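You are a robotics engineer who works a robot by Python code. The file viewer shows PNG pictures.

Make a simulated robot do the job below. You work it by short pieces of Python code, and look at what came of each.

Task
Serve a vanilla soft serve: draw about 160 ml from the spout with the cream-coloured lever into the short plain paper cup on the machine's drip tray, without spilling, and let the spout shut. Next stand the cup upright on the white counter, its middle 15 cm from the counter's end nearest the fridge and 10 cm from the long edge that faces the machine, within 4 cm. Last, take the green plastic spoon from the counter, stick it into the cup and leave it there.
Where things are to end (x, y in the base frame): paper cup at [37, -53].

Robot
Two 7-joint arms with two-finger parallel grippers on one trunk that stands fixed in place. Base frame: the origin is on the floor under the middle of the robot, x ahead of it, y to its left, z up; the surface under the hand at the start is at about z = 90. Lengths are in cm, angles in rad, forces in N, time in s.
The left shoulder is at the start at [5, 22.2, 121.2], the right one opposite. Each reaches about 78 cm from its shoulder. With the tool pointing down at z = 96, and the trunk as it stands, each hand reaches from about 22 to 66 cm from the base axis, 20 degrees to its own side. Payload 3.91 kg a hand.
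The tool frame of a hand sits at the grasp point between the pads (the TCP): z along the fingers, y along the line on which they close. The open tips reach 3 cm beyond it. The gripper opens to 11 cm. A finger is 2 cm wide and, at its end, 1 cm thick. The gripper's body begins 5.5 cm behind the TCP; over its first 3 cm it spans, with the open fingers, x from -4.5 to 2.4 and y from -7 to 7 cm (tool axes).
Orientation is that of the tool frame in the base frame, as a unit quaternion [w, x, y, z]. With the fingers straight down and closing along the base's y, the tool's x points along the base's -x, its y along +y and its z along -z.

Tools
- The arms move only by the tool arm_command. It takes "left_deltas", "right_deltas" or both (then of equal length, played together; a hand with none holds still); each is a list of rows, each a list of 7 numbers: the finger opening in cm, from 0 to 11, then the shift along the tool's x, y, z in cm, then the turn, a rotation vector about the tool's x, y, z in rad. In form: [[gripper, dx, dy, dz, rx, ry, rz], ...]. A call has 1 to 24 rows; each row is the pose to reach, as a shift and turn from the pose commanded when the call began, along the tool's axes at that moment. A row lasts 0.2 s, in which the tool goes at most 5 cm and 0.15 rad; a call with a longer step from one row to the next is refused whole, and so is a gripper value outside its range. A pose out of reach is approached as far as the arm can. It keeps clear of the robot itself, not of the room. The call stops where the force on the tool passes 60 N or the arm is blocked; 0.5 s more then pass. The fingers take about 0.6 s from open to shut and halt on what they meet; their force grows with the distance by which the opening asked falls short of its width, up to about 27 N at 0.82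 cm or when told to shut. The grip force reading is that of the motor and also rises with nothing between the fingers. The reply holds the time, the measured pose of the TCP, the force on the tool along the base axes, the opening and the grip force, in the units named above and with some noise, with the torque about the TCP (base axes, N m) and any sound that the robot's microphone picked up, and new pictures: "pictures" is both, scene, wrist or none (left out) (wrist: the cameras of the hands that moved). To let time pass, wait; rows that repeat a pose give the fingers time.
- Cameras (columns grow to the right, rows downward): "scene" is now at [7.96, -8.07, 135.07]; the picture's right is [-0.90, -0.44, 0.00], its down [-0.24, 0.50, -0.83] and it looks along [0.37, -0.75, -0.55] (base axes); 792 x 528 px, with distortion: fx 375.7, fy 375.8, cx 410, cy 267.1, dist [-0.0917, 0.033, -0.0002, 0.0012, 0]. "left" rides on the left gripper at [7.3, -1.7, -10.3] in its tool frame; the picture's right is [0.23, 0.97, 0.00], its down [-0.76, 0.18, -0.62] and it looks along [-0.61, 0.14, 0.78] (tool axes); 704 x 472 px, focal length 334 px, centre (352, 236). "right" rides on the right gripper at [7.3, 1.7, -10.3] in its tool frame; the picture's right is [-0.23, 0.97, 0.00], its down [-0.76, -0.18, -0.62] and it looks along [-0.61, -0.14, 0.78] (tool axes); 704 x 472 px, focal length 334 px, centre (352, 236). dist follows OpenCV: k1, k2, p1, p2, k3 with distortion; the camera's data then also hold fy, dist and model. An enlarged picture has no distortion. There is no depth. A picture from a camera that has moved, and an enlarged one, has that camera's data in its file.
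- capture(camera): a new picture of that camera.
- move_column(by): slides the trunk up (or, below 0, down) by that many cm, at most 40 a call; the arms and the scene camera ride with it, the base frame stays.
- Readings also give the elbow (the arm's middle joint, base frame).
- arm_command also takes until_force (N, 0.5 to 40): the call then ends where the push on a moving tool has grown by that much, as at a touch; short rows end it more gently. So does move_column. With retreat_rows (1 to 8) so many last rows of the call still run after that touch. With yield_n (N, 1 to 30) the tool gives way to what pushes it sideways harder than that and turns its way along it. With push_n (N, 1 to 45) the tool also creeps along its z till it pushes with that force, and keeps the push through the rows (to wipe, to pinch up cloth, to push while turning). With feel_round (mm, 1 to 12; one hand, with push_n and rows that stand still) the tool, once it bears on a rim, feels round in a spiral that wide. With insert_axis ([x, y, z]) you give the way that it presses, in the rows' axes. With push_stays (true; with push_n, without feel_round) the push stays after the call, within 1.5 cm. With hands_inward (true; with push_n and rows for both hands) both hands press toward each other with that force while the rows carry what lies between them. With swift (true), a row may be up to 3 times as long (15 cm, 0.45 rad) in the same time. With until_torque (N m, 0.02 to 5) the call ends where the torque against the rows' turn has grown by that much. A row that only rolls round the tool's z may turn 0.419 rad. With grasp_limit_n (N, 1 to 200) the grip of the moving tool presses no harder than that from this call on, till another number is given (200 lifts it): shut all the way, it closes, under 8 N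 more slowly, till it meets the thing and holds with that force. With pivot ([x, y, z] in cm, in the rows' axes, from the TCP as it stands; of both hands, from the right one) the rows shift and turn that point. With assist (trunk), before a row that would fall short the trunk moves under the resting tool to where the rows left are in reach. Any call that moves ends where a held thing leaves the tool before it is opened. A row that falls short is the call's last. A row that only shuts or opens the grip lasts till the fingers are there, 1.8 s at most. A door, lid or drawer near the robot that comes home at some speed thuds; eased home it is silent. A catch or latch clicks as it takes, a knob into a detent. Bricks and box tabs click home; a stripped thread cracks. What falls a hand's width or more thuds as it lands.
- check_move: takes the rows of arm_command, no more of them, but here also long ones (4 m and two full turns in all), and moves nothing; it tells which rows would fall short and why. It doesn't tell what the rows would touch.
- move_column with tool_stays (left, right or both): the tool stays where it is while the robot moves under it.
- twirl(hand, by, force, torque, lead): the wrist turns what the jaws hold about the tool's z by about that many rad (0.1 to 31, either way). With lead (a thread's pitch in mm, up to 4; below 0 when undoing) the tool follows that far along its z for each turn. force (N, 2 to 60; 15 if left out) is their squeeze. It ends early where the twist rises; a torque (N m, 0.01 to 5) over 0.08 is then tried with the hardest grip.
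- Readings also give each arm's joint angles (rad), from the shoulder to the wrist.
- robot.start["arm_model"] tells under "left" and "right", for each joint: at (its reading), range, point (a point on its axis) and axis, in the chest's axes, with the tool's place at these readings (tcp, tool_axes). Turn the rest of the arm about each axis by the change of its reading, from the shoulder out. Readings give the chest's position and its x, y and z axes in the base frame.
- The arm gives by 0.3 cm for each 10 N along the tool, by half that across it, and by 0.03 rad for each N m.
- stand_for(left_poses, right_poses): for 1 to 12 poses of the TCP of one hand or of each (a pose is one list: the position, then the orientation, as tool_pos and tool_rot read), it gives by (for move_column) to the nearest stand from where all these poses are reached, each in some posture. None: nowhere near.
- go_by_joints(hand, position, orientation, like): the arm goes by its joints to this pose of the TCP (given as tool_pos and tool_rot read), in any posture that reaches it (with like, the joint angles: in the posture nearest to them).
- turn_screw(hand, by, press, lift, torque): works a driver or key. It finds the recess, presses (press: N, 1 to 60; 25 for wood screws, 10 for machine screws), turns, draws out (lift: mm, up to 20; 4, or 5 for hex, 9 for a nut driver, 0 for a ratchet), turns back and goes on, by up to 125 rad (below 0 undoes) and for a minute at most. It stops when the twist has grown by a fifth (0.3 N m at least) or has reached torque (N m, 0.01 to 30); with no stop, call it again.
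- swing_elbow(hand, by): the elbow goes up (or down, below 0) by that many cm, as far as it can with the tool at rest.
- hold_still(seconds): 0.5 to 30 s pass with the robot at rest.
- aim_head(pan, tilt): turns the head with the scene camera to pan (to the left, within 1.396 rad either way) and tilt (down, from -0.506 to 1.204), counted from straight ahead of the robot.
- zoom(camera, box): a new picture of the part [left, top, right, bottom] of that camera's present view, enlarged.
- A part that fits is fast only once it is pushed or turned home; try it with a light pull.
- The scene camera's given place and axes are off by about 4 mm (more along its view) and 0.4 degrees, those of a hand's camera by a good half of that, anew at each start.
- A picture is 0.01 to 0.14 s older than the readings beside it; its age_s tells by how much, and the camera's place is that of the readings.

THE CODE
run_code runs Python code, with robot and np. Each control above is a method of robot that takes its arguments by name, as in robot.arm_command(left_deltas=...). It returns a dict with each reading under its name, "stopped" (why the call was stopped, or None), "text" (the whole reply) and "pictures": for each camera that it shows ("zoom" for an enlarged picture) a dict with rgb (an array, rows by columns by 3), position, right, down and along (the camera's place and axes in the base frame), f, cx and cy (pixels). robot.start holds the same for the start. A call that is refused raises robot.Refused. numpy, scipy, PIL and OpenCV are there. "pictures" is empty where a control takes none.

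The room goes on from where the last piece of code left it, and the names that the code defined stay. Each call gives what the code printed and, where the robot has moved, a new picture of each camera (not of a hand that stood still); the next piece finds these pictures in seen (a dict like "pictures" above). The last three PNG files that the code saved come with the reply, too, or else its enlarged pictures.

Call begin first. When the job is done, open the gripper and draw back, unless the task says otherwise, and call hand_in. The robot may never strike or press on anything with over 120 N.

Request:
begin()

```text
The code runs in /workdir/runs/start0.
time: 0.0
left_tool_pos: [27.9, -2.4, 138.56]
left_tool_rot: [0.0, 0.0, 1.0, 0.0]
left_wrist_force: [-0.2, -0.3, -0.5]
left_ft_torque: [0.0, 0.04, 0.0]
left_gripper_width: 10.96
left_gripper_force: 0.0
left_joint angles: [2.423, 0.086, -1.335, 1.272, -0.764, 2.011, -1.655]
left_elbow: [24.18, 22.64, 144.31]
right_tool_pos: [25.9, -39.75, 140.69]
right_tool_rot: [0.0, 0.0, 1.0, -0.001]
right_wrist_force: [-0.1, -0.6, 0.1]
right_ft_torque: [0.02, 0.01, 0.03]
right_gripper_width: 11.02
right_gripper_force: 0.0
right_joint angles: [2.585, -0.316, 1.484, 1.421, 0.59, 2.011, 1.752]
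right_elbow: [20.16, -15.04, 145.59]
trunk travel left (down, up): [-45.4, 2.9]
chest position: [0.05, 0.0, 121.17]
chest axes: [[1.0, -0.0002, 0.0], [0.0002, 1.0, 0.0], [0.0, 0.0, 1.0]]
head pan, tilt: [-1.115, 0.586]
at 0 s; pictures: scene, right, left
```

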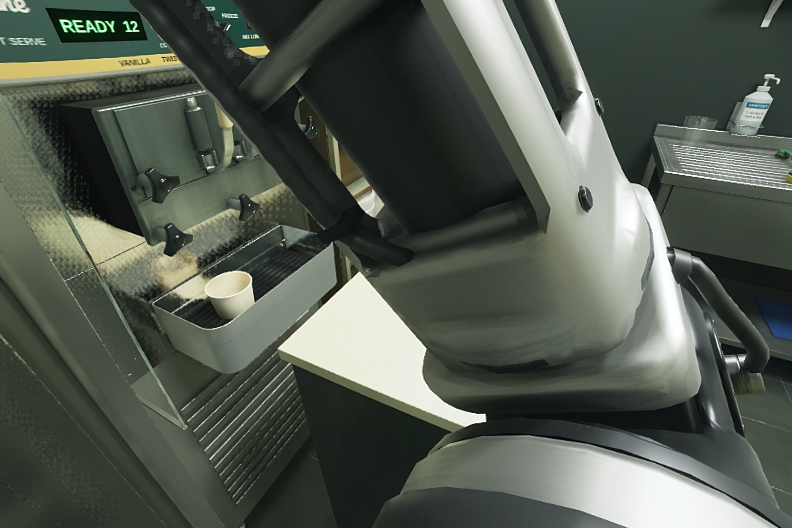

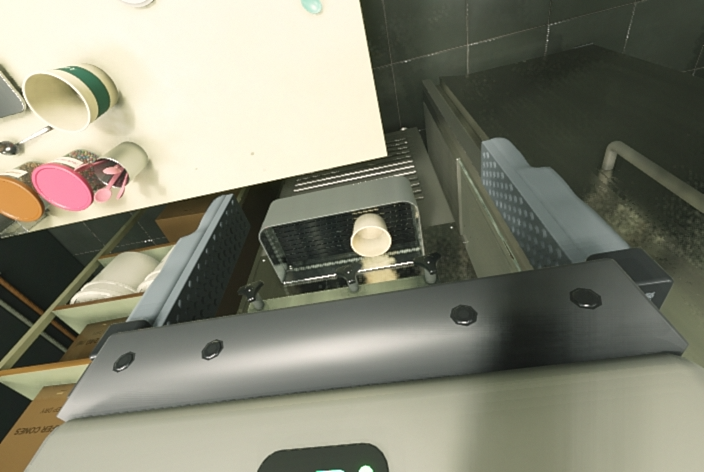

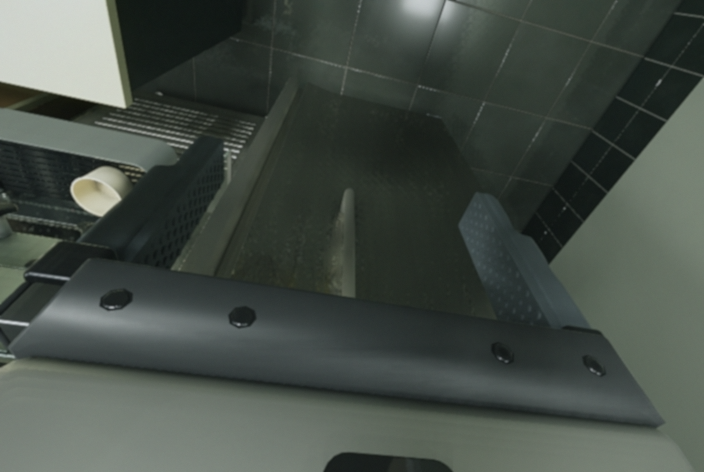

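```python
import json
s=robot.start
for k,v in s.items():
    if k not in('pictures','text'): print(k, v)
for c,p in s['pictures'].items():
    print(c,{k:(v if k!='rgb' else v.shape) for k,v in p.items()})
print([m for m in dir(robot) if not m.startswith('_')])
```

```text
stopped None
time 0.0
left_tool_pos [27.9, -2.4, 138.56]
left_tool_rot [0.0, 0.0, 1.0, 0.0]
left_wrist_force [-0.2, -0.3, -0.5]
left_ft_torque [0.0, 0.04, 0.0]
left_gripper_width 10.96
left_gripper_force 0.0
left_joint angles [2.423, 0.086, -1.335, 1.272, -0.764, 2.011, -1.655]
left_elbow [24.18, 22.64, 144.31]
right_tool_pos [25.9, -39.75, 140.69]
right_tool_rot [0.0, 0.0, 1.0, -0.001]
right_wrist_force [-0.1, -0.6, 0.1]
right_ft_torque [0.02, 0.01, 0.03]
right_gripper_width 11.02
right_gripper_force 0.0
right_joint angles [2.585, -0.316, 1.484, 1.421, 0.59, 2.011, 1.752]
right_elbow [20.16, -15.04, 145.59]
trunk travel left (down, up) [-45.4, 2.9]
chest position [0.05, 0.0, 121.17]
chest axes [[1.0, -0.0002, 0.0], [0.0002, 1.0, 0.0], [0.0, 0.0, 1.0]]
head pan, tilt [-1.115, 0.586]
arm_model {'left': {'at': [2.42217, 0.08482, -1.33553, 1.27252, -0.76376, 2.00992, -1.6551], 'range': [[-1.15192, 2.96706], [-0.40143, 2.56563], [-2.56563, 2.56563], [0.03491, 2.51327], [-2.86234, 2.86234], [-2.00713, 2.00713], [-3.00197, 3.00197]], 'point': [[5.0, 15.78, 0.0], [5.0, 22.22, 0.0], [10.86, 22.98, 6.69], [24.3, 22.81, 22.74], [26.33, 15.23, 27.97], [27.84, -2.42, 36.32], [27.84, -2.42, 30.82]], 'axis': [[0.0, -1.0, 0.0], [-0.7522, 0.0, 0.6589], [-0.6565, -0.0848, -0.7495], [0.7445, -0.2323, -0.6259], [-0.0772, 0.9012, -0.4264], [0.9964, 0.0851, -0.0004], [0.0003, 0.0014, 1.0]], 'slides': [False, False, False, False, False, False, False], 'tcp': [27.84, -2.44, 17.32], 'tool_axes': [[-1.0, -0.0009, 0.0003], [-0.0009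, 1.0, -0.0014], [-0.0003, -0.0014, -1.0]]}, 'right': {'at': [2.58448, -0.31538, 1.4837, 1.42087, 0.59062, 2.00992, 1.75283], 'range': [[-1.15192, 2.96706], [-0.40143, 2.56563], [-2.56563, 2.56563], [0.03491, 2.51327], [-2.86234, 2.86234], [-2.00713, 2.00713], [-3.00197, 3.00197]], 'point': [[5.0, -15.78, 0.0], [5.0, -22.22, 0.0], [9.49, -19.45, 7.2], [20.14, -14.89, 24.63], [22.62, -22.19, 30.05], [25.82, -39.63, 38.38], [25.82, -39.63, 32.88]], 'axis': [[0.0, -1.0, 0.0], [0.8487, 0.0, -0.5288], [0.5027, 0.3102, 0.8069], [0.8598, -0.0827, -0.5039], [0.1636, -0.8901, 0.4253], [0.9835, 0.1809, 0.0001], [0.0001, -0.0001, -1.0]], 'slides': [False, False, False, False, False, False, False], 'tcp': [25.82, -39.63, 19.38], 'tool_axes': [[-1.0, 0.0002, -0.0001], [0.0002, 1.0, -0.0001], [0.0001, -0.0001, -1.0]]}}
scene {'position': array([  7.96,  -8.07, 135.07]), 'right': array([-0.8978, -0.4403,  0.    ]), 'down': array([-0.2437,  0.4968, -0.833 ]), 'along': array([ 0.3668, -0.7479, -0.5533]), 'f': 375.7, 'cx': 410.0, 'cy': 267.1, 'fy': 375.8, 'dist': array([-0.0917,  0.033 , -0.0002,  0.0012,  0.    ]), 'model': 'radial', 'age_s': 0.048, 'rgb': (528, 792, 3)}
right {'position': array([ 18.5 , -38.  , 150.73]), 'right': array([ 2.283e-01,  9.735e-01, -3.000e-04]), 'down': array([ 0.7612, -0.1784,  0.6235]), 'along': array([ 0.607 , -0.1426, -0.7818]), 'f': 333.8, 'cx': 352.0, 'cy': 236.0, 'age_s': 0.052, 'rgb': (472, 704, 3)}
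left {'position': array([ 20.45,  -4.25, 149.01]), 'right': array([-0.2282,  0.9736, -0.0011]), 'down': array([0.7615, 0.1792, 0.6228]), 'along': array([ 0.6066,  0.1413, -0.7824]), 'f': 333.8, 'cx': 352.0, 'cy': 236.0, 'age_s': 0.029, 'rgb': (472, 704, 3)}
['Refused', 'start']
at 0 s; pictures: none, as the robot has not moved
```

```python
from PIL import Image
import cv2
from scipy.spatial.transform import Rotation as Rot
np.set_printoptions(precision=3,suppress=True,linewidth=150)
def save(p,name,scale=1):
    im=Image.fromarray(np.asarray(p['rgb'] if isinstance(p,dict) else p).astype(np.uint8))
    if scale!=1: im=im.resize((int(im.width*scale),int(im.height*scale)),Image.LANCZOS)
    im.save(name)
P={}
P['r0']=robot.start['pictures']['right'];P['l0']=robot.start['pictures']['left'];P['s0']=robot.start['pictures']['scene']
for i,(pan,tilt) in enumerate([(-0.6,0.35),(0.2,0.4),(-1.39,0.9)]):
    r=robot.aim_head(pan=pan,tilt=tilt)
    P['h%d'%i]=r['pictures']['scene']; save(P['h%d'%i],'h%d.png'%i)
r=robot.aim_head(pan=-0.7,tilt=0.5)
print(r['text'])
```

```text
time: 7.5
left_tool_pos: [27.9, -2.39, 138.56]
left_tool_rot: [0.0, -0.001, 1.0, 0.0]
left_wrist_force: [0.5, 0.4, -0.1]
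left_ft_torque: [0.01, 0.01, 0.0]
left_gripper_width: 10.96
left_gripper_force: 0.1
left_joint angles: [2.423, 0.086, -1.335, 1.272, -0.764, 2.011, -1.655]
left_elbow: [24.18, 22.64, 144.31]
right_tool_pos: [25.91, -39.75, 140.69]
right_tool_rot: [0.0, 0.0, 1.0, -0.001]
right_wrist_force: [0.1, 0.5, -0.9]
right_ft_torque: [-0.01, -0.02, 0.01]
right_gripper_width: 11.02
right_gripper_force: 0.2
right_joint angles: [2.585, -0.316, 1.484, 1.421, 0.59, 2.011, 1.752]
right_elbow: [20.16, -15.04, 145.59]
trunk travel left (down, up): [-45.4, 2.9]
chest position: [0.05, 0.0, 121.17]
chest axes: [[1.0, 0.0, 0.0], [0.0, 1.0, 0.0], [0.0, 0.0, 1.0]]
head pan, tilt: [-1.361, 0.883]
cut short: leg 1
at 7 s; pictures: scene, h0.png, h1.png, h2.png
```

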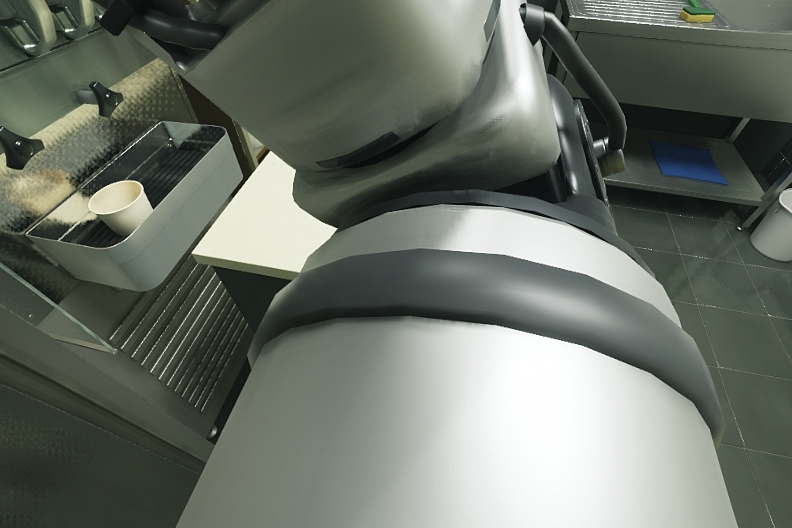

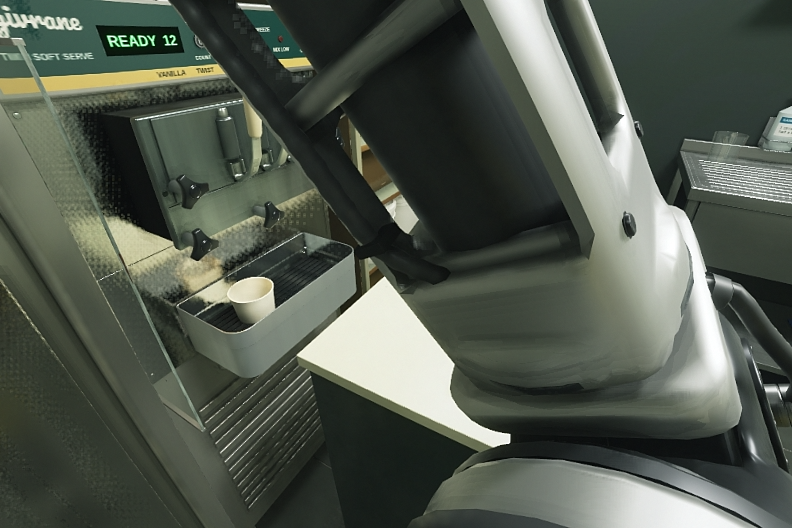

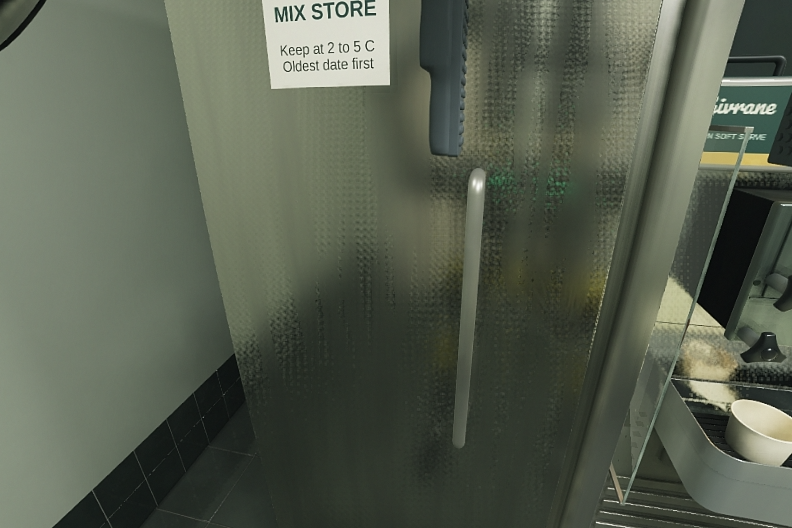

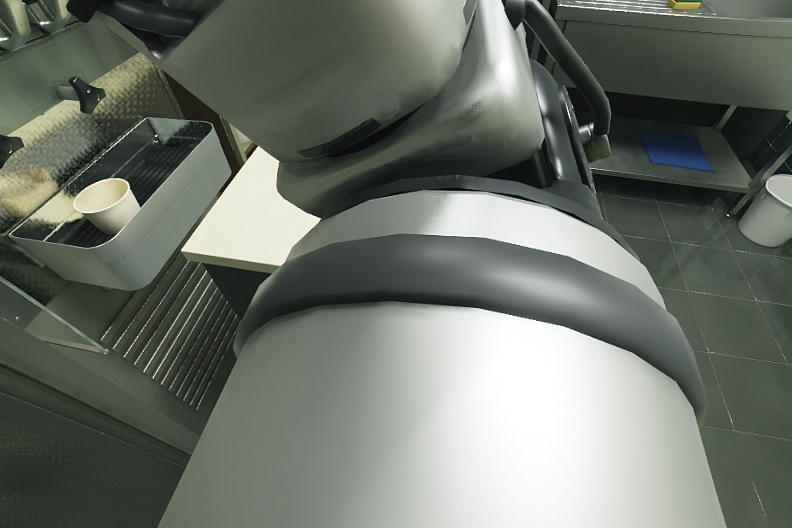

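```python
for k in ['h0','h1','h2']:
    p=P[k]; print(k,p['position'],p['along'],np.arctan2(p['along'][1],p['along'][0]),np.arcsin(-p['along'][2]))
print(r.keys(), r['stopped'])
p=seen['scene'];print(p['position'],p['along'])
```

```text
h0 [  8.44  -7.9  135.3 ] [ 0.415 -0.739 -0.531] -1.0592943831332453 0.5603704179816739
h1 [ 13.19   1.85 136.78] [ 0.903  0.182 -0.39 ] 0.19948243927352807 0.40030581677818877
h2 [  5.38  -7.51 132.43] [ 0.112 -0.611 -0.784] -1.3894739128959668 0.9006004272996473
dict_keys(['stopped', 'text', 'time', 'left_tool_pos', 'left_tool_rot', 'left_wrist_force', 'left_ft_torque', 'left_gripper_width', 'left_gripper_force', 'left_joint angles', 'left_elbow', 'right_tool_pos', 'right_tool_rot', 'right_wrist_force', 'right_ft_torque', 'right_gripper_width', 'right_gripper_force', 'right_joint angles', 'right_elbow', 'trunk travel left (down, up)', 'chest position', 'chest axes', 'head pan, tilt', 'cut short', 'pictures']) None
[  5.61  -7.56 132.57] [ 0.132 -0.621 -0.773]
at 7 s; pictures: none, as the robot has not moved
```

```python
def ray(p,u,v):
    f=p['f'];fy=p.get('fy',f)
    if p.get('dist') is not None and np.any(p['dist']):
        K=np.array([[f,0,p['cx']],[0,fy,p['cy']],[0,0,1]])
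        x,y=cv2.undistortPointsIter(np.array([[[u,v]]],float),K,np.array(p['dist'],float),None,None,(3,100,1e-9))[0,0]
    else: x,y=(u-p['cx'])/f,(v-p['cy'])/fy
    d=np.array(p['along'])+x*np.array(p['right'])+y*np.array(p['down'])
    return np.array(p['position'],float),d/np.linalg.norm(d)
def proj(p,X):
    X=np.atleast_2d(np.array(X,float))-p['position']
    c=np.stack([X@p['right'],X@p['down'],X@p['along']],1)
    x=c[:,0]/c[:,2];y=c[:,1]/c[:,2]
    if p.get('dist') is not None:
        k1,k2,p1,p2,k3=p['dist'];r2=x*x+y*y;g=1+k1*r2+k2*r2**2+k3*r2**3
        x,y=x*g+2*p1*x*y+p2*(r2+2*x*x),y*g+p1*(r2+2*y*y)+2*p2*x*y
    return np.stack([p['cx']+p['f']*x,p['cy']+p.get('fy',p['f'])*y],1)
def tri(*obs):
    A=np.zeros((3,3));b=np.zeros(3);rs=[]
    for p,u,v in obs:
        o,d=ray(p,u,v);M=np.eye(3)-np.outer(d,d);A+=M;b+=M@o;rs.append((o,M))
    X=np.linalg.solve(A,b)
    return X,np.array([np.linalg.norm(M@(X-o)) for o,M in rs])
def onz(p,u,v,z,ax=2):
    o,d=ray(p,u,v);return o+d*(z-o[ax])/d[ax]
print('cup rim',tri((P['r0'],371,241),(P['l0'],96,195),(P['s0'],228,284),(P['h0'],250,289),(P['h2'],101,195)))
print('counter corner',tri((P['r0'],387,156),(P['l0'],126,107),(P['s0'],278,349),(P['h0'],297,355),(P['h2'],181,251)))
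print('knob low left',tri((P['r0'],431,266),(P['s0'],177,238),(P['h0'],204,243),(P['h1'],765,346)))
print('fridge handle bottom',tri((P['r0'],612,148),(P['l0'],348,191),(P['h1'],459,444)))
print('glass bottom',tri((P['s0'],185,430),(P['h0'],203,432),(P['h1'],622,502),(P['r0'],458,159)))
print('glass top',tri((P['h0'],22,41),(P['h1'],751,128)))
for n,uv in dict(spoon=(312,4),tall=(58,100),pink=(62,186),cornerfar=(0,238),edge=(360,0)).items(): print(n,onz(P['r0'],*uv,90))
```

```text
cup rim (array([ 65.773, -44.798,  92.548]), array([0.223, 0.654, 0.236, 0.187, 0.283]))
counter corner (array([ 47.689, -38.101,  89.19 ]), array([0.474, 0.438, 0.254, 0.221, 0.176]))
knob low left (array([ 58.457, -34.357, 110.029]), array([0.746, 0.423, 0.449, 0.286]))
fridge handle bottom (array([54.062,  2.77 , 91.873]), array([0.675, 0.178, 0.5  ]))
glass bottom (array([ 55.753, -22.563,  81.283]), array([0.409, 0.418, 0.598, 0.491]))
glass top (array([ 55.469, -22.975, 135.757]), array([0.071, 0.071]))
spoon [ 21.028 -44.76   90.   ]
tall [ 24.117 -92.383  90.   ]
pink [  38.951 -104.748   90.   ]
cornerfar [  47.455 -129.378   90.   ]
edge [ 22.19  -37.659  90.   ]
at 7 s; pictures: none, as the robot has not moved
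```

```python
AM=robot.start['arm_model']
def fk(hand,q,chest=np.array([0.05,0,121.17])):
    m=AM[hand];R=np.eye(3);t=np.zeros(3);pts=[];axs=[]
    for i in range(7):
        p=np.array(m['point'][i]);a=np.array(m['axis'][i]);a=a/np.linalg.norm(a)
        pts.append(R@p+t+chest);axs.append(R@a)
        Ri=Rot.from_rotvec(a*(q[i]-m['at'][i])).as_matrix()
        t=R@(p-Ri@p)+t;R=R@Ri
    return R@np.array(m['tcp'])+t+chest, R@np.array(m['tool_axes']).T, np.array(pts), np.array(axs)
for h in('left','right'):
    print(fk(h,robot.start[h+'_joint angles'])[:3]); print(fk(h,np.zeros(7)))
def q2R(q): return Rot.from_quat([q[1],q[2],q[3],q[0]]).as_matrix()
def R2q(R):
    x,y,z,w=Rot.from_matrix(R).as_quat();return [float(w),float(x),float(y),float(z)]
r=robot.aim_head(pan=-0.3,tilt=0.4);print(r['head pan, tilt'],r.get('cut short'))
P['h3']=r['pictures']['scene']
```

```text
(array([ 27.894,  -2.39 , 138.55 ]), array([[-1.   , -0.002,  0.001],
       [-0.002,  1.   , -0.002],
       [-0.001, -0.002, -1.   ]]), array([[  5.05 ,  15.78 , 121.17 ],
       [  5.05 ,  22.22 , 121.17 ],
       [ 10.904,  22.99 , 127.864],
       [ 24.33 ,  22.845, 143.926],
       [ 26.361,  15.275, 149.17 ],
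       [ 27.877,  -2.36 , 157.55 ],
       [ 27.882,  -2.363, 152.05 ]]))
(array([ 5.079, 22.23 , 43.603]), array([[-1., -0.,  0.],
       [-0.,  1.,  0.],
       [-0.,  0., -1.]]), array([[  5.05 ,  15.78 , 121.17 ],
       [  5.05 ,  22.22 , 121.17 ],
       [  5.051,  22.224, 112.244],
       [  7.051,  22.225,  91.405],
       [  5.063,  22.226,  82.187],
       [  5.066,  22.23 ,  62.603],
       [  5.074,  22.229,  57.103]]), array([[ 0., -1.,  0.],
       [ 1.,  0.,  0.],
       [-0., -0.,  1.],
       [ 0., -1., -0.],
       [-0., -0.,  1.],
       [ 0., -1., -0.],
       [-0., -0.,  1.]]))
(array([ 25.856, -39.592, 140.563]), array([[-1.   , -0.001, -0.   ],
       [-0.001,  1.   ,  0.001],
       [ 0.   ,  0.001, -1.   ]]), array([[  5.05 , -15.78 , 121.17 ],
       [  5.05 , -22.22 , 121.17 ],
       [  9.535, -19.445, 128.371],
       [ 20.175, -14.872, 145.804],
       [ 22.657, -22.169, 151.227],
       [ 25.862, -39.606, 159.563],
       [ 25.86 , -39.602, 154.063]]))
(array([  5.054, -22.213,  43.612]), array([[-1.,  0.,  0.],
       [ 0.,  1., -0.],
       [-0., -0., -1.]]), array([[  5.05 , -15.78 , 121.17 ],
       [  5.05 , -22.22 , 121.17 ],
       [  5.046, -22.219, 112.244],
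       [  7.053, -22.216,  91.412],
       [  5.05 , -22.22 ,  82.203],
       [  5.053, -22.215,  62.612],
       [  5.054, -22.214,  57.112]]), array([[ 0., -1.,  0.],
       [-1.,  0.,  0.],
       [-0.,  0., -1.],
       [ 0., -1.,  0.],
       [ 0.,  0., -1.],
       [ 0., -1.,  0.],
       [ 0., -0., -1.]]))
[-1.361, 0.883] leg 1
at 8 s; pictures: scene
```

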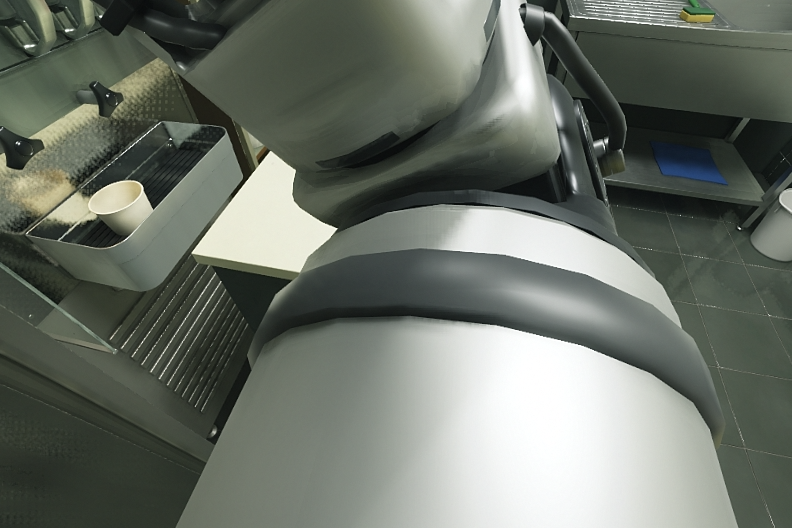

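```python
from scipy.optimize import least_squares
def ik(hand,pos,R,q0,chestz=121.17,w=0.02,margin=0.05):
    rg=np.array(AM[hand]['range']);lo,hi=rg[:,0]+margin,rg[:,1]-margin
    ch=np.array([0.05,0,chestz]);q0=np.array(q0,float)
    def res(q):
        p,Rr,_,_=fk(hand,q,ch)
        return np.r_[p-pos,30*Rot.from_matrix(Rr@R.T).as_rotvec(),w*(q-q0)]
    s=least_squares(res,np.clip(q0,lo+1e-3,hi-1e-3),bounds=(lo,hi))
    return s.x,np.linalg.norm(s.fun[:6])
def ori(yaw,pitch,roll=0):
    # fingers along heading yaw (deg), pitched down by pitch (deg); roll 0: camera on top
    y,p=np.radians([yaw,pitch]);z=np.array([np.cos(y)*np.cos(p),np.sin(y)*np.cos(p),-np.sin(p)])
    x=np.array([np.cos(y)*np.sin(p),np.sin(y)*np.sin(p),np.cos(p)])
    return np.stack([x,np.cross(z,x),z],1)@Rot.from_rotvec([0,0,np.radians(roll)]).as_matrix()
qn=np.array(r['right_joint angles'])
rng=np.random.default_rng(0)
tp=np.array([40,-48,122.]);tR=ori(-10,0)
for q0 in ([0.2,0.5,0,2,1.5,0,1.5],[0.2,0.5,0,2,-1.5,0,-1.5],[0.2,0.5,0,2,0,0,2.9],[0.2,0.5,0,2,0,0,-2.9],[0.3,1.2,0,2,1.5,0,1.5],[0.3,1.2,0,2,2.5,0,0]):
    q,e=ik('right',tp,tR,q0);print(q,round(e,2),fk('right',q)[2][3])
print('cup')
for q0 in ([0.7,0.5,0,1,1.5,0,1.5],[0.7,0.5,0,1,-1.5,0,-1.5],[0.7,0.5,0,1,0,0,2.9],[0.7,0.5,0,1,0,0,-2.9],[0.7,0.5,0,1,2.5,0,0]):
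    q,e=ik('right',np.array([65.8,-44.8,90]),ori(-15,25),q0);print(q,round(e,2),fk('right',q)[2][3])
```

```text
[ 0.221  0.447  0.872  2.294  0.824 -1.244  2.952] 0.0 [ 12.039 -36.472  95.919]
[-1.098  1.053  1.3    2.294  0.467 -0.474 -2.167] 0.0 [ -6.318 -49.038 114.756]
[ 0.221  0.447  0.872  2.294  0.824 -1.244  2.952] 0.0 [ 12.039 -36.472  95.919]
[-0.228  0.758  0.893  2.294  0.842 -0.873 -2.952] 0.0 [  1.628 -43.809 100.878]
[-1.102  1.057  1.099  2.254  2.812  0.383  1.645] 4.88 [ -6.191 -49.018 114.454]
[-1.102  1.057  1.099  2.254  2.812  0.383  1.645] 4.88 [ -6.191 -49.018 114.454]
cup
[ 1.5    0.698 -2.516  1.     2.812  0.454  2.715] 0.96 [ 28.421 -40.454 117.865]
[ 0.741  0.761 -0.848  1.024  0.074 -0.409 -2.05 ] 0.0 [ 21.284 -41.642 105.395]
[ 0.569  0.254  0.264  1.024  0.236 -0.512  2.952] 0.0 [ 22.137 -30.202  98.064]
[ 0.552  0.457 -0.103  1.024  0.216 -0.464 -2.893] 0.0 [ 20.8   -35.157  99.395]
[ 1.5    0.698 -2.516  1.     2.812  0.454  2.715] 0.96 [ 28.421 -40.454 117.865]
at 8 s; pictures: none, as the robot has not moved
```

```python
def path(hand,qa,qb,n=9,chestz=121.17):
    for t in np.linspace(0,1,n):
        p,R,pts,_=fk(hand,qa+(qb-qa)*t,np.array([0.05,0,chestz]));print(round(t,2),'tcp',p.round(0),'wrist',pts[5].round(0),'elbow',pts[3].round(0),'cam',(p+R@[7.3,1.7,-10.3]).round(0))
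tp=np.array([42,-52,130.]);tR=ori(-5,0)
for q0 in ([0.2,0.5,0.8,2.2,0.8,-1.2,2.9],[0.2,0.7,0.8,2.2,0.8,-.9,-2.9],[0.2,0.7,0.5,2.2,-2,.9,0],[0.2,0.7,0.5,2.2,2,.9,0]):
    q,e=ik('right',tp,tR,q0);print(q,round(e,2));path('right',qn,q)
tR=ori(-5,50,180)
q,e=ik('right',np.array([35,-48,125.]),tR,[0.5,0.5,0.5,2,0.5,1,0.5]);print(q,e);path('right',qn,q)
```

```text
[ 0.493  0.718  0.801  2.02   0.96  -1.356  2.952] 0.0
0.0 tcp [ 26. -40. 141.] wrist [ 26. -40. 160.] elbow [ 20. -15. 146.] cam [ 19. -38. 151.]
0.12 tcp [ 27. -51. 134.] wrist [ 30. -46. 152.] elbow [ 26. -19. 142.] cam [ 22. -44. 143.]
0.25 tcp [ 24. -61. 130.] wrist [ 31. -50. 144.] elbow [ 31. -22. 136.] cam [ 22. -50. 137.]
0.38 tcp [ 19. -68. 131.] wrist [ 29. -53. 138.] elbow [ 34. -26. 129.] cam [ 19. -55. 133.]
0.5 tcp [ 17. -71. 137.] wrist [ 27. -55. 133.] elbow [ 34. -30. 121.] cam [ 16. -59. 133.]
0.62 tcp [ 19. -69. 143.] wrist [ 24. -56. 131.] elbow [ 32. -34. 114.] cam [ 15. -60. 136.]
0.75 tcp [ 27. -65. 146.] wrist [ 22. -55. 130.] elbow [ 28. -37. 108.] cam [ 17. -60. 140.]
0.88 tcp [ 37. -58. 141.] wrist [ 22. -53. 130.] elbow [ 22. -40. 105.] cam [ 24. -57. 141.]
1.0 tcp [ 42. -52. 130.] wrist [ 23. -50. 130.] elbow [ 16. -43. 103.] cam [ 32. -53. 137.]
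[-0.47   1.148  1.139  2.02   1.198 -0.727 -2.952] 0.0
0.0 tcp [ 26. -40. 141.] wrist [ 26. -40. 160.] elbow [ 20. -15. 146.] cam [ 19. -38. 151.]
0.12 tcp [ 28. -51. 128.] wrist [ 33. -48. 147.] elbow [ 29. -20. 139.] cam [ 24. -51. 140.]
0.25 tcp [ 22. -60. 119.] wrist [ 33. -54. 134.] elbow [ 34. -26. 129.] cam [ 24. -61. 132.]
0.38 tcp [ 12. -67. 118.] wrist [ 28. -58. 125.] elbow [ 33. -31. 118.] cam [ 21. -68. 127.]
0.5 tcp [  5. -71. 125.] wrist [ 20. -61. 122.] elbow [ 28. -36. 109.] cam [ 18. -71. 125.]
0.62 tcp [  6. -71. 136.] wrist [ 15. -61. 123.] elbow [ 20. -41. 103.] cam [ 14. -72. 126.]
0.75 tcp [ 16. -67. 144.] wrist [ 14. -59. 127.] elbow [ 11. -45. 102.] cam [ 13. -69. 132.]
0.88 tcp [ 31. -60. 143.] wrist [ 17. -55. 131.] elbow [  4. -48. 106.] cam [ 19. -63. 139.]
1.0 tcp [ 42. -52. 130.] wrist [ 23. -50. 130.] elbow [  1. -50. 111.] cam [ 32. -53. 137.]
[ 0.2    0.908  0.831  2.02  -2.064  1.113 -0.032] 0.0
0.0 tcp [ 26. -40. 141.] wrist [ 26. -40. 160.] elbow [ 20. -15. 146.] cam [ 19. -38. 151.]
0.12 tcp [ 20. -45. 134.] wrist [ 31. -46. 150.] elbow [ 27. -19. 141.] cam [ 20. -44. 147.]
0.25 tcp [ 14. -48. 134.] wrist [ 31. -52. 141.] elbow [ 32. -24. 134.] cam [ 21. -48. 145.]
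0.38 tcp [ 12. -47. 138.] wrist [ 29. -55. 134.] elbow [ 34. -28. 125.] cam [ 23. -52. 143.]
0.5 tcp [ 16. -47. 143.] wrist [ 25. -57. 130.] elbow [ 33. -33. 117.] cam [ 25. -55. 141.]
0.62 tcp [ 24. -46. 144.] wrist [ 22. -57. 129.] elbow [ 29. -37. 110.] cam [ 26. -58. 139.]
0.75 tcp [ 32. -48. 141.] wrist [ 20. -56. 130.] elbow [ 23. -40. 105.] cam [ 27. -59. 138.]
0.88 tcp [ 38. -50. 136.] wrist [ 21. -54. 130.] elbow [ 16. -44. 104.] cam [ 28. -57. 138.]
1.0 tcp [ 42. -52. 130.] wrist [ 23. -50. 130.] elbow [ 10. -47. 105.] cam [ 32. -53. 137.]
[-1.102  1.18   1.292  1.951  2.812  0.041  1.782] 7.9
0.0 tcp [ 26. -40. 141.] wrist [ 26. -40. 160.] elbow [ 20. -15. 146.] cam [ 19. -38. 151.]
0.12 tcp [ 32. -48. 125.] wrist [ 35. -48. 144.] elbow [ 30. -20. 137.] cam [ 27. -46. 136.]
0.25 tcp [ 29. -58. 110.] wrist [ 35. -55. 128.] elbow [ 34. -26. 124.] cam [ 26. -52. 122.]
0.38 tcp [ 17. -66. 104.] wrist [ 27. -59. 118.] elbow [ 32. -31. 111.] cam [ 17. -58. 113.]
0.5 tcp [  5. -74. 109.] wrist [ 18. -62. 115.] elbow [ 23. -36. 102.] cam [  7. -62. 114.]
0.62 tcp [  2. -77. 123.] wrist [ 12. -62. 119.] elbow [ 12. -41.  99.] cam [  1. -64. 122.]
0.75 tcp [ 12. -75. 137.] wrist [ 13. -60. 124.] elbow [  2. -45. 102.] cam [  6. -64. 133.]
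0.88 tcp [ 30. -66. 138.] wrist [ 18. -57. 126.] elbow [ -3. -48. 109.] cam [ 18. -61. 137.]
1.0 tcp [ 44. -53. 126.] wrist [ 25. -52. 122.] elbow [ -3. -50. 116.] cam [ 32. -54. 131.]
[ 0.143  1.328  0.808  1.976  1.413 -1.883  0.286] 5.3550563944017245e-05
0.0 tcp [ 26. -40. 141.] wrist [ 26. -40. 160.] elbow [ 20. -15. 146.] cam [ 19. -38. 151.]
0.12 tcp [ 27. -54. 131.] wrist [ 30. -48. 149.] elbow [ 27. -21. 141.] cam [ 21. -49. 142.]
0.25 tcp [ 21. -66. 127.] wrist [ 29. -55. 140.] elbow [ 32. -27. 133.] cam [ 18. -58. 136.]
0.38 tcp [ 12. -74. 130.] wrist [ 24. -59. 133.] elbow [ 33. -33. 125.] cam [ 14. -63. 137.]
0.5 tcp [  9. -74. 140.] wrist [ 18. -60. 131.] elbow [ 30. -38. 117.] cam [ 12. -62. 141.]
0.62 tcp [ 15. -69. 150.] wrist [ 14. -60. 133.] elbow [ 24. -43. 112.] cam [ 17. -57. 144.]
0.75 tcp [ 27. -60. 150.] wrist [ 14. -57. 137.] elbow [ 17. -47. 110.] cam [ 23. -52. 141.]
0.88 tcp [ 36. -52. 139.] wrist [ 17. -52. 140.] elbow [ 11. -50. 111.] cam [ 26. -47. 134.]
1.0 tcp [ 35. -48. 125.] wrist [ 23. -47. 140.] elbow [  7. -51. 116.] cam [ 23. -45. 128.]
at 8 s; pictures: none, as the robot has not moved
```

```python
tp=np.array([40,-52,134.]);tR=ori(-5,5)
q,e=ik('right',tp,tR,[0.1,1.2,1.0,2.0,-2.0,1.0,0]);print(q,e);path('right',qn,q)
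last=robot.go_by_joints(hand='right',position=tp.tolist(),orientation=R2q(tR),like=q.tolist())
def show(r,hands=('right',)):
    print('t',r['time'],'stopped',r['stopped'],{k:r[k] for k in r if k not in robot.start and k!='pictures'})
    for h in hands:
        print(h,'pos',r[h+'_tool_pos'],'F',r[h+'_wrist_force'],'T',r[h+'_ft_torque'],'w',r[h+'_gripper_width'],'gf',r[h+'_gripper_force'],'\n q',r[h+'_joint angles'],'elbow',r[h+'_elbow'],'chest',r['chest position'][2])
show(last)
r=robot.aim_head(pan=-0.75,tilt=0.45);print(r['head pan, tilt'],r.get('cut short'))
```

```text
[ 0.036  1.156  0.967  1.98  -1.924  1.153  0.112] 3.5199729960069055e-06
0.0 tcp [ 26. -40. 141.] wrist [ 26. -40. 160.] elbow [ 20. -15. 146.] cam [ 19. -38. 151.]
0.12 tcp [ 21. -46. 133.] wrist [ 31. -48. 149.] elbow [ 28. -20. 140.] cam [ 20. -45. 146.]
0.25 tcp [ 14. -49. 132.] wrist [ 31. -54. 139.] elbow [ 32. -26. 132.] cam [ 21. -50. 142.]
0.38 tcp [ 11. -49. 135.] wrist [ 27. -58. 131.] elbow [ 33. -31. 123.] cam [ 21. -54. 140.]
0.5 tcp [ 13. -49. 141.] wrist [ 21. -60. 128.] elbow [ 31. -36. 115.] cam [ 22. -58. 139.]
0.62 tcp [ 20. -49. 143.] wrist [ 16. -60. 128.] elbow [ 25. -41. 109.] cam [ 22. -60. 138.]
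0.75 tcp [ 28. -50. 142.] wrist [ 15. -58. 131.] elbow [ 18. -45. 106.] cam [ 22. -61. 140.]
0.88 tcp [ 35. -51. 138.] wrist [ 16. -55. 135.] elbow [ 11. -48. 107.] cam [ 25. -59. 142.]
1.0 tcp [ 40. -52. 134.] wrist [ 21. -50. 136.] elbow [  7. -50. 111.] cam [ 30. -53. 142.]
Traceback (most recent call last):
  File "code8", line 4, in <module>
    last=robot.go_by_joints(hand='right',position=tp.tolist(),orientation=R2q(tR),like=q.tolist())
Refused: it found no way there; nothing moved
at 8 s; pictures: scene
```

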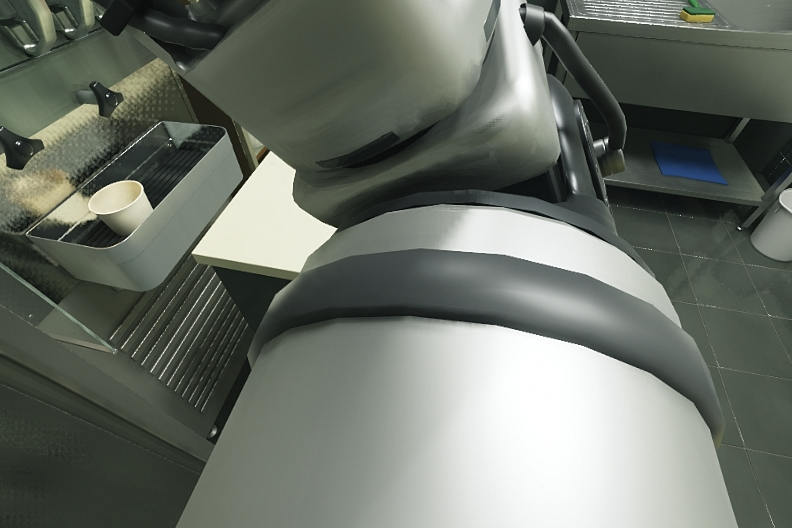

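```python
last=robot.hold_still(seconds=0.5)
def pose(hand='right',r=None):
    r=r or last
    return np.array(r[hand+'_tool_pos'],float),q2R(r[hand+'_tool_rot'])
G={'right':11.0,'left':11.0}
def mkrows(p0,R0,wps,g,step=3.0,astep=0.1):
    rows=[];pa,Ra=p0,R0
    for pb,Rb in wps:
        pb=np.array(pb,float);rv=Rot.from_matrix(Ra.T@Rb).as_rotvec()
        n=max(1,int(np.ceil(max(np.linalg.norm(pb-pa)/step,np.linalg.norm(rv)/astep))))
        for i in range(1,n+1):
            t=i/n;p=pa+(pb-pa)*t;R=Ra@Rot.from_rotvec(rv*t).as_matrix()
            rows.append([float(g)]+(R0.T@(p-p0)).tolist()+Rot.from_matrix(R0.T@R).as_rotvec().tolist())
        pa,Ra=pb,Rb
    return rows
def move(p=None,R=None,hand='right',g=None,step=3.0,astep=0.1,d=None,hold=0,quiet=False,**kw):
    global last
    p0,R0=pose(hand)
    if d is not None: p=p0+np.array(d,float)
    if p is None:p=p0
    if R is None:R=R0
    if g is not None:G[hand]=g
    while True:
        p0,R0=pose(hand)
        rows=mkrows(p0,R0,[(p,R)],G[hand],step,astep)
        more=len(rows)>24
        rows=rows[:24] if more else (rows+[rows[-1]]*hold)[:24]
        last=robot.arm_command(**{hand+'_deltas':rows},**kw)
        if not more or last['stopped'] or np.linalg.norm(pose(hand)[0]-p0)+np.linalg.norm(pose(hand)[1]-R0)<0.3:break
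    if not quiet:
        show(last,(hand,));p1,R1=pose(hand);print(' err',(p1-p).round(2),np.degrees(Rot.from_matrix(R1@R.T).as_rotvec()).round(1))
    return last
def check(p,R,hand='right'):
    p0,R0=pose(hand)
    row=[G[hand]]+(R0.T@(np.array(p)-p0)).tolist()+Rot.from_matrix(R0.T@R).as_rotvec().tolist()
    print(robot.check_move(**{hand+'_deltas':[row]})['text'])
move([30,-55,125])
last=robot.swing_elbow(hand='right',by=-12);show(last)
r=robot.aim_head(pan=-0.75,tilt=0.45);print(r['head pan, tilt'],r.get('cut short'))
```

```text
Traceback (most recent call last):
  File "code9", line 38, in <module>
    move([30,-55,125])
    ~~~~^^^^^^^^^^^^^^
  File "code9", line 32, in move
    show(last,(hand,));p1,R1=pose(hand);print(' err',(p1-p).round(2),np.degrees(Rot.from_matrix(R1@R.T).as_rotvec()).round(1))
    ^^^^
NameError: name 'show' is not defined
at 11 s; pictures: scene, right
```

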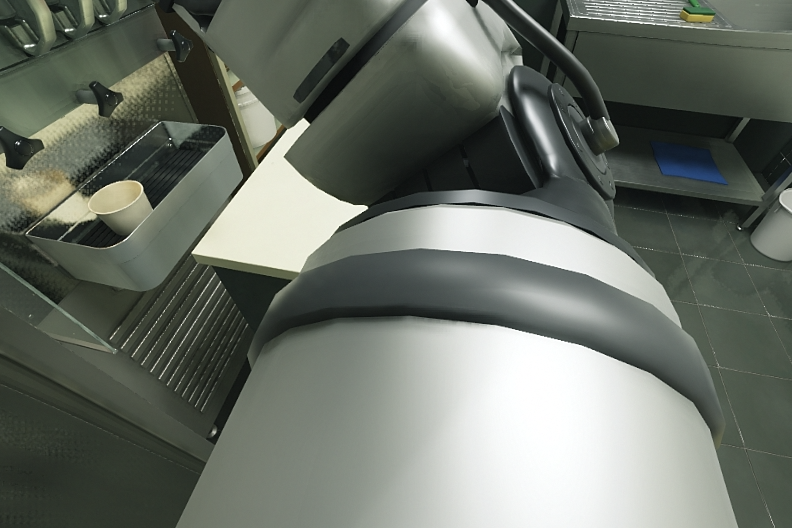

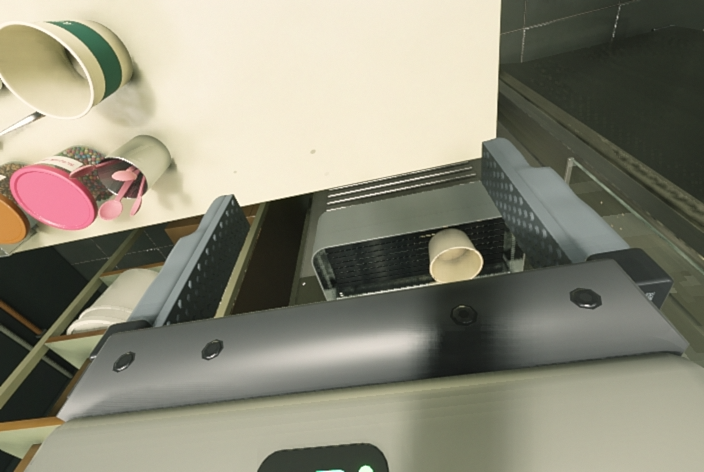

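```python
def show(r,hands=('right',)):
    print('t',r['time'],'stopped',r['stopped'],{k:r[k] for k in r if k not in robot.start and k!='pictures'})
    for h in hands:
        print(h,'pos',r[h+'_tool_pos'],'F',r[h+'_wrist_force'],'T',r[h+'_ft_torque'],'w',r[h+'_gripper_width'],'gf',r[h+'_gripper_force'],'\n q',r[h+'_joint angles'],'elbow',r[h+'_elbow'],'chest',r['chest position'][2])
P['r1']=seen['right']
show(last)
last=robot.swing_elbow(hand='right',by=-15);show(last)
r=robot.aim_head(pan=-0.75,tilt=0.45);print(r['head pan, tilt'],r.get('cut short'))
```

```text
t 11.0 stopped None {"right joints allow a turn about the tool's z of": [1.571, -5.236]}
right pos [30.13, -54.96, 124.79] F [1.0, -0.8, 0.7] T [-0.02, 0.03, -0.01] w 11.02 gf 0.2 
 q [2.358, 0.077, 1.632, 1.417, 0.777, 1.585, 1.667] elbow [25.71, -26.07, 142.04] chest 121.16
t 12.2 stopped None {'right hand out of reach, approached as far as the arm can': 'row 1'}
right pos [30.04, -54.99, 124.72] F [-0.2, 0.0, 0.3] T [-0.01, 0.01, 0.02] w 11.02 gf 0.1 
 q [1.906, 0.164, 1.124, 1.422, 1.272, 1.984, 1.415] elbow [32.2, -28.85, 131.54] chest 121.32
[-0.75, 0.45] None
at 14 s; pictures: scene
```

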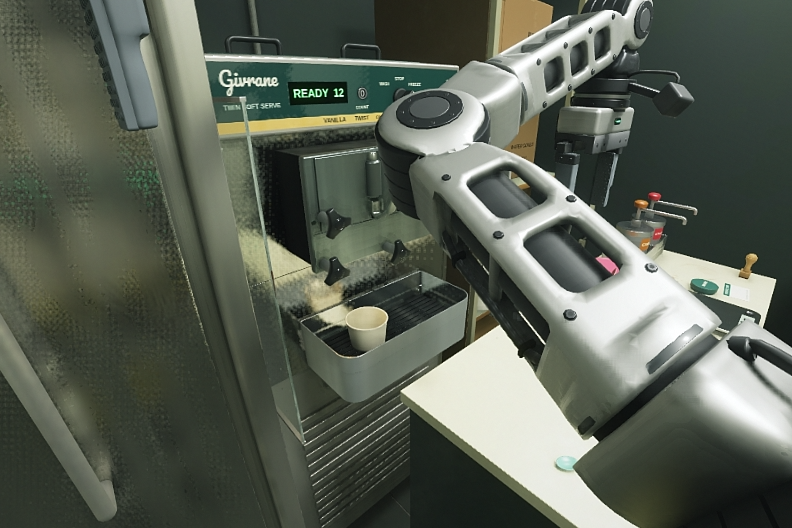

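```python
P['h4']=seen['scene']
qn=np.array(last['right_joint angles'])
tp=np.array([38,-56,128.]);tR=ori(-5,10)
q,e=ik('right',tp,tR,[0.1,1.2,1.0,2.0,-2.0,1.0,0]);print(q,e);path('right',qn,q)
try:
    last=robot.go_by_joints(hand='right',position=tp.tolist(),orientation=R2q(tR),like=q.tolist());show(last)
except robot.Refused as ex: print(ex)
```

```text
[-0.039  1.007  1.083  1.931 -1.869  1.24  -0.107] 8.605523067604576e-06
0.0 tcp [ 30. -55. 125.] wrist [ 30. -55. 144.] elbow [ 32. -29. 132.] cam [ 23. -53. 135.]
0.12 tcp [ 19. -56. 121.] wrist [ 29. -58. 137.] elbow [ 33. -32. 125.] cam [ 19. -55. 134.]
0.25 tcp [ 10. -54. 125.] wrist [ 27. -60. 132.] elbow [ 32. -35. 118.] cam [ 17. -55. 135.]
0.38 tcp [  8. -50. 132.] wrist [ 24. -61. 128.] elbow [ 29. -38. 112.] cam [ 18. -56. 137.]
0.5 tcp [ 13. -47. 137.] wrist [ 20. -61. 127.] elbow [ 25. -40. 108.] cam [ 21. -57. 138.]
0.62 tcp [ 21. -46. 139.] wrist [ 18. -60. 128.] elbow [ 20. -43. 105.] cam [ 24. -58. 137.]
0.75 tcp [ 30. -48. 137.] wrist [ 17. -59. 129.] elbow [ 14. -45. 104.] cam [ 25. -59. 137.]
0.88 tcp [ 36. -51. 132.] wrist [ 17. -57. 130.] elbow [  9. -47. 105.] cam [ 27. -59. 137.]
1.0 tcp [ 38. -56. 128.] wrist [ 19. -54. 131.] elbow [  5. -48. 107.] cam [ 29. -57. 137.]
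it found no way there; nothing moved
at 14 s; pictures: scene
```

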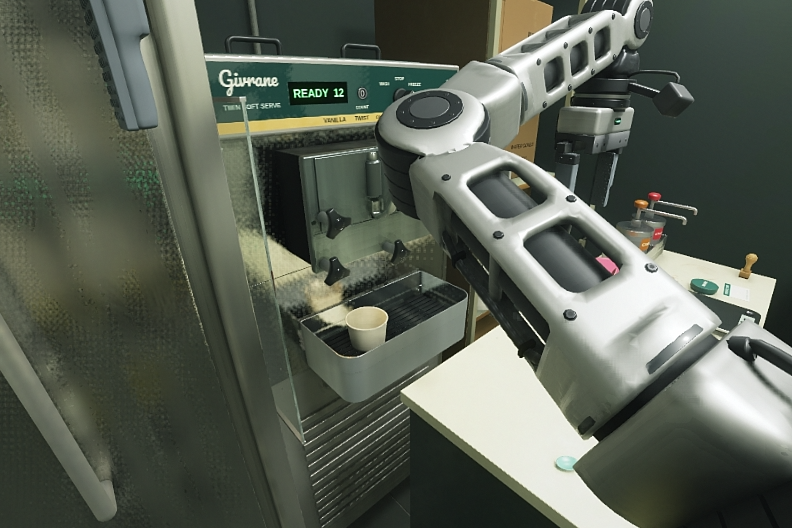

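```python
def goq(q,hand='right'):
    global last
    p,R,_,_=fk(hand,q,np.array(last['chest position']))
    U,_,V=np.linalg.svd(R);R=U@V
    last=robot.go_by_joints(hand=hand,position=p.tolist(),orientation=R2q(R),like=[float(x) for x in q]);show(last,(hand,))
for t in (0.3,0.62,1.0):
    goq(qn+(q-qn)*t)
```

```text
t 19.5 stopped None {}
right pos [8.32, -52.55, 127.19] F [-0.1, 0.4, 0.3] T [-0.02, -0.05, 0.0] w 11.02 gf 0.1 
 q [2.234, 0.29, 1.752, 1.576, 2.719, -1.799, -1.276] elbow [27.61, -32.64, 138.13] chest 121.33
Traceback (most recent call last):
  File "code12", line 8, in <module>
    goq(qn+(q-qn)*t)
    ~~~^^^^^^^^^^^^^
  File "code12", line 6, in goq
    last=robot.go_by_joints(hand=hand,position=p.tolist(),orientation=R2q(R),like=[float(x) for x in q]);show(last,(hand,))
Refused: it found no way there; nothing moved
at 20 s; pictures: scene, right
```

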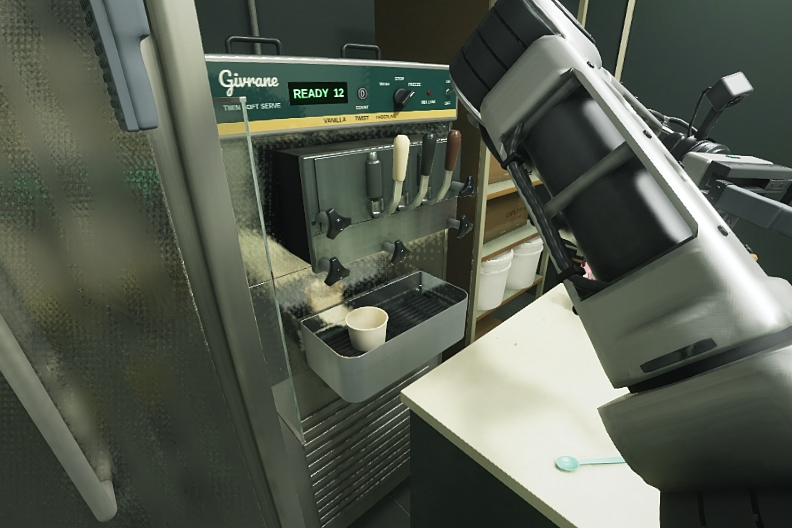

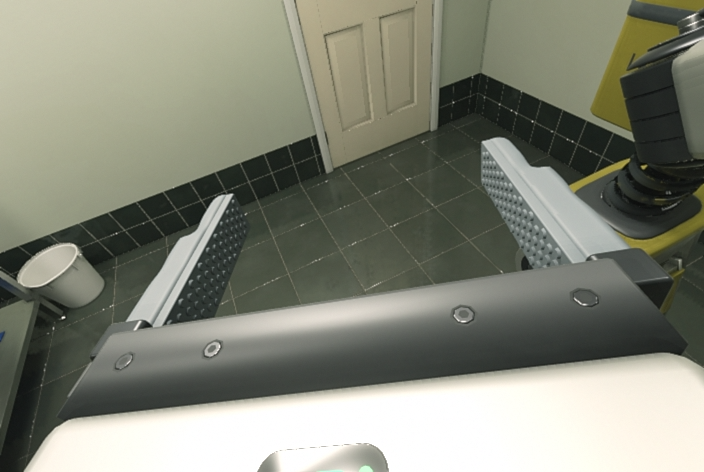

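```python
P['h5']=seen['scene']
p0,R0=pose();print(p0,R0)
qn=np.array(last['right_joint angles']);print(fk('right',qn)[2])
W=np.array([21,-57,130.])
wps=[(W+19*ori(y,12)[:,2],ori(y,12)) for y in (-170,-130,-90,-50,-10)]
rows=mkrows(p0,R0,wps,11,step=4.5,astep=0.14);print(len(rows))
rr=[[11.]+(R0.T@(p-p0)).tolist()+Rot.from_matrix(R0.T@R).as_rotvec().tolist() for p,R in wps]
print(robot.check_move(right_deltas=rr)['text'])
```

```text
[  8.32 -52.55 127.19] [[-0.174  0.395 -0.902]
 [-0.011  0.915  0.402]
 [ 0.985  0.08  -0.155]]
[[  5.05  -15.78  121.17 ]
 [  5.05  -22.22  121.17 ]
 [ 11.793 -24.771 126.433]
 [ 27.301 -32.621 138.091]
 [ 27.759 -41.869 136.335]
 [ 25.516 -60.304 130.096]
 [ 20.552 -58.092 129.251]]
25
right hand would fall short: row 5 (row 5: the arm is stretched; short by 8.8 cm and 3.892 rad; another posture of the arm reaches the last pose; with assist the robot looks for a place from which the rows are in reach)
at 20 s; pictures: scene
```

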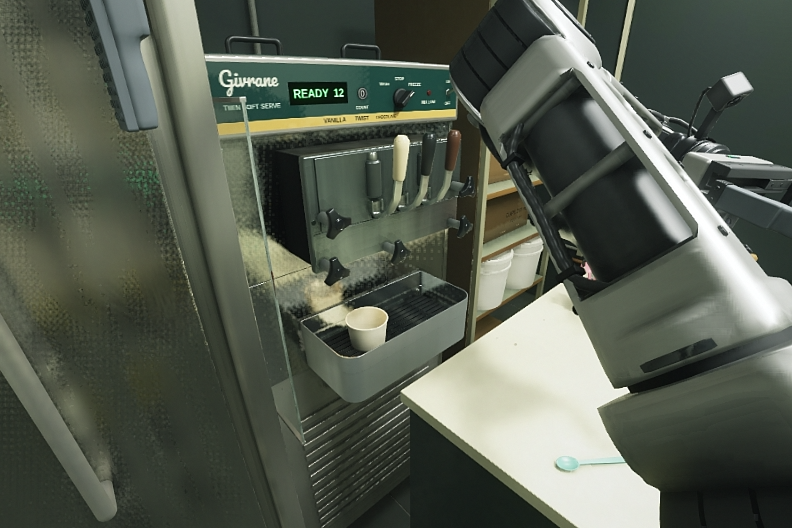

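```python
for n,b in dict(z0=[290,70,490,250],z1=[280,240,480,410],z2=[520,400,680,520]).items():
    P[n]=robot.zoom(camera='scene',box=b)['pictures']['zoom'];save(P[n],n+'.png');print(P[n]['rgb'].shape,P[n]['f'])
```

```text
(524, 792, 3) 1055.1
(524, 792, 3) 1132.1
(524, 792, 3) 1474.1
at 20 s; pictures: z0.png, z1.png, z2.png
```

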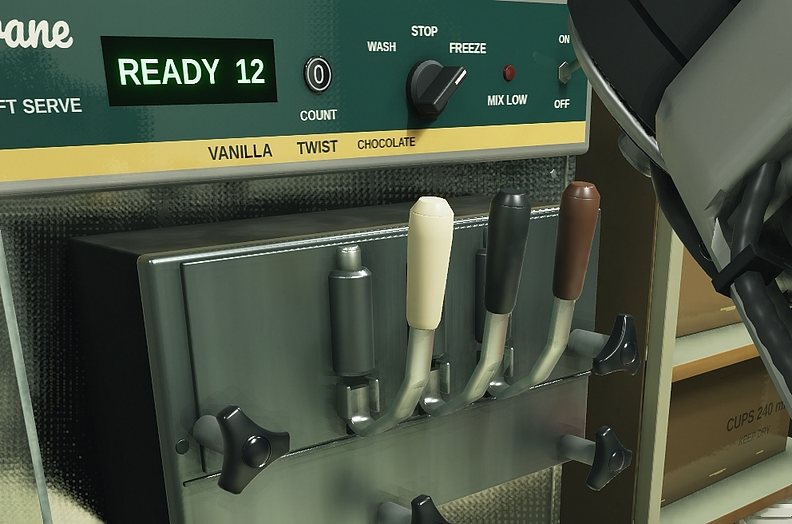

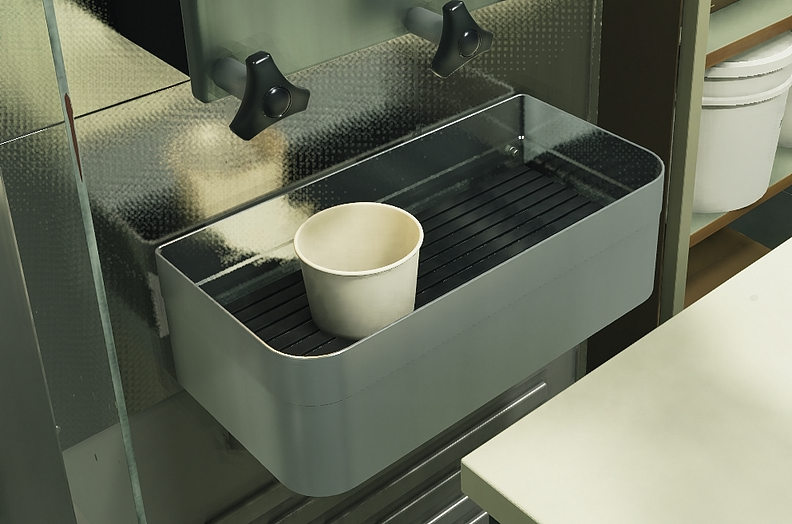

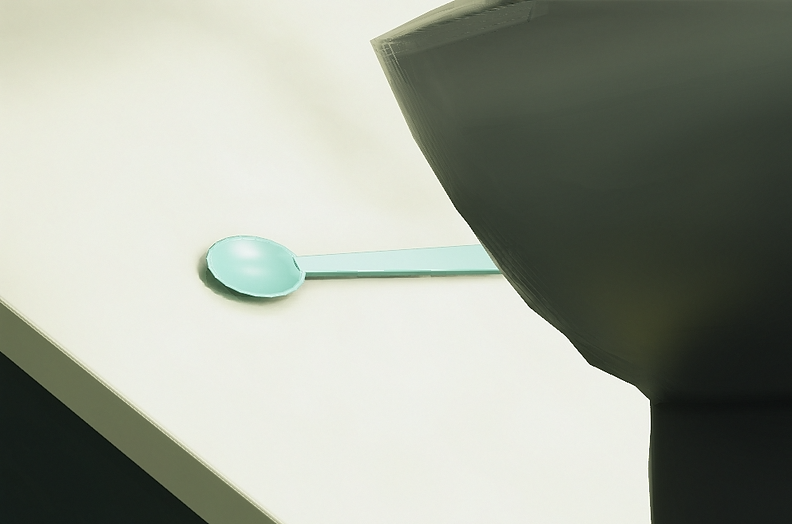

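```python
for y in (-150,-95):
    move(W+19*ori(y,15)[:,2],ori(y,15),step=4,astep=0.13)
```

```text
t 21.6 stopped None {"right joints allow a turn about the tool's z of": [4.538, -2.094]}
right pos [5.02, -66.14, 125.25] F [0.1, 0.6, 0.7] T [-0.01, 0.02, 0.01] w 11.02 gf 0.0 
 q [2.403, 0.23, 1.761, 1.812, 2.278, -0.824, -1.164] elbow [24.48, -30.94, 142.05] chest 121.17
 err [-0.09  0.04  0.17] [-0.  -0.2  0. ]
t 23.8 stopped None {"right joints allow a turn about the tool's z of": [4.887, -3.491]}
right pos [19.61, -75.2, 124.83] F [0.1, 0.0, -0.2] T [0.01, 0.01, 0.02] w 11.02 gf 0.0 
 q [1.826, 0.218, 1.428, 1.808, 2.218, 0.482, -0.958] elbow [32.76, -30.67, 128.56] chest 121.17
 err [ 0.21  0.08 -0.25] [0.4 0.1 0. ]
at 24 s; pictures: scene, right
```

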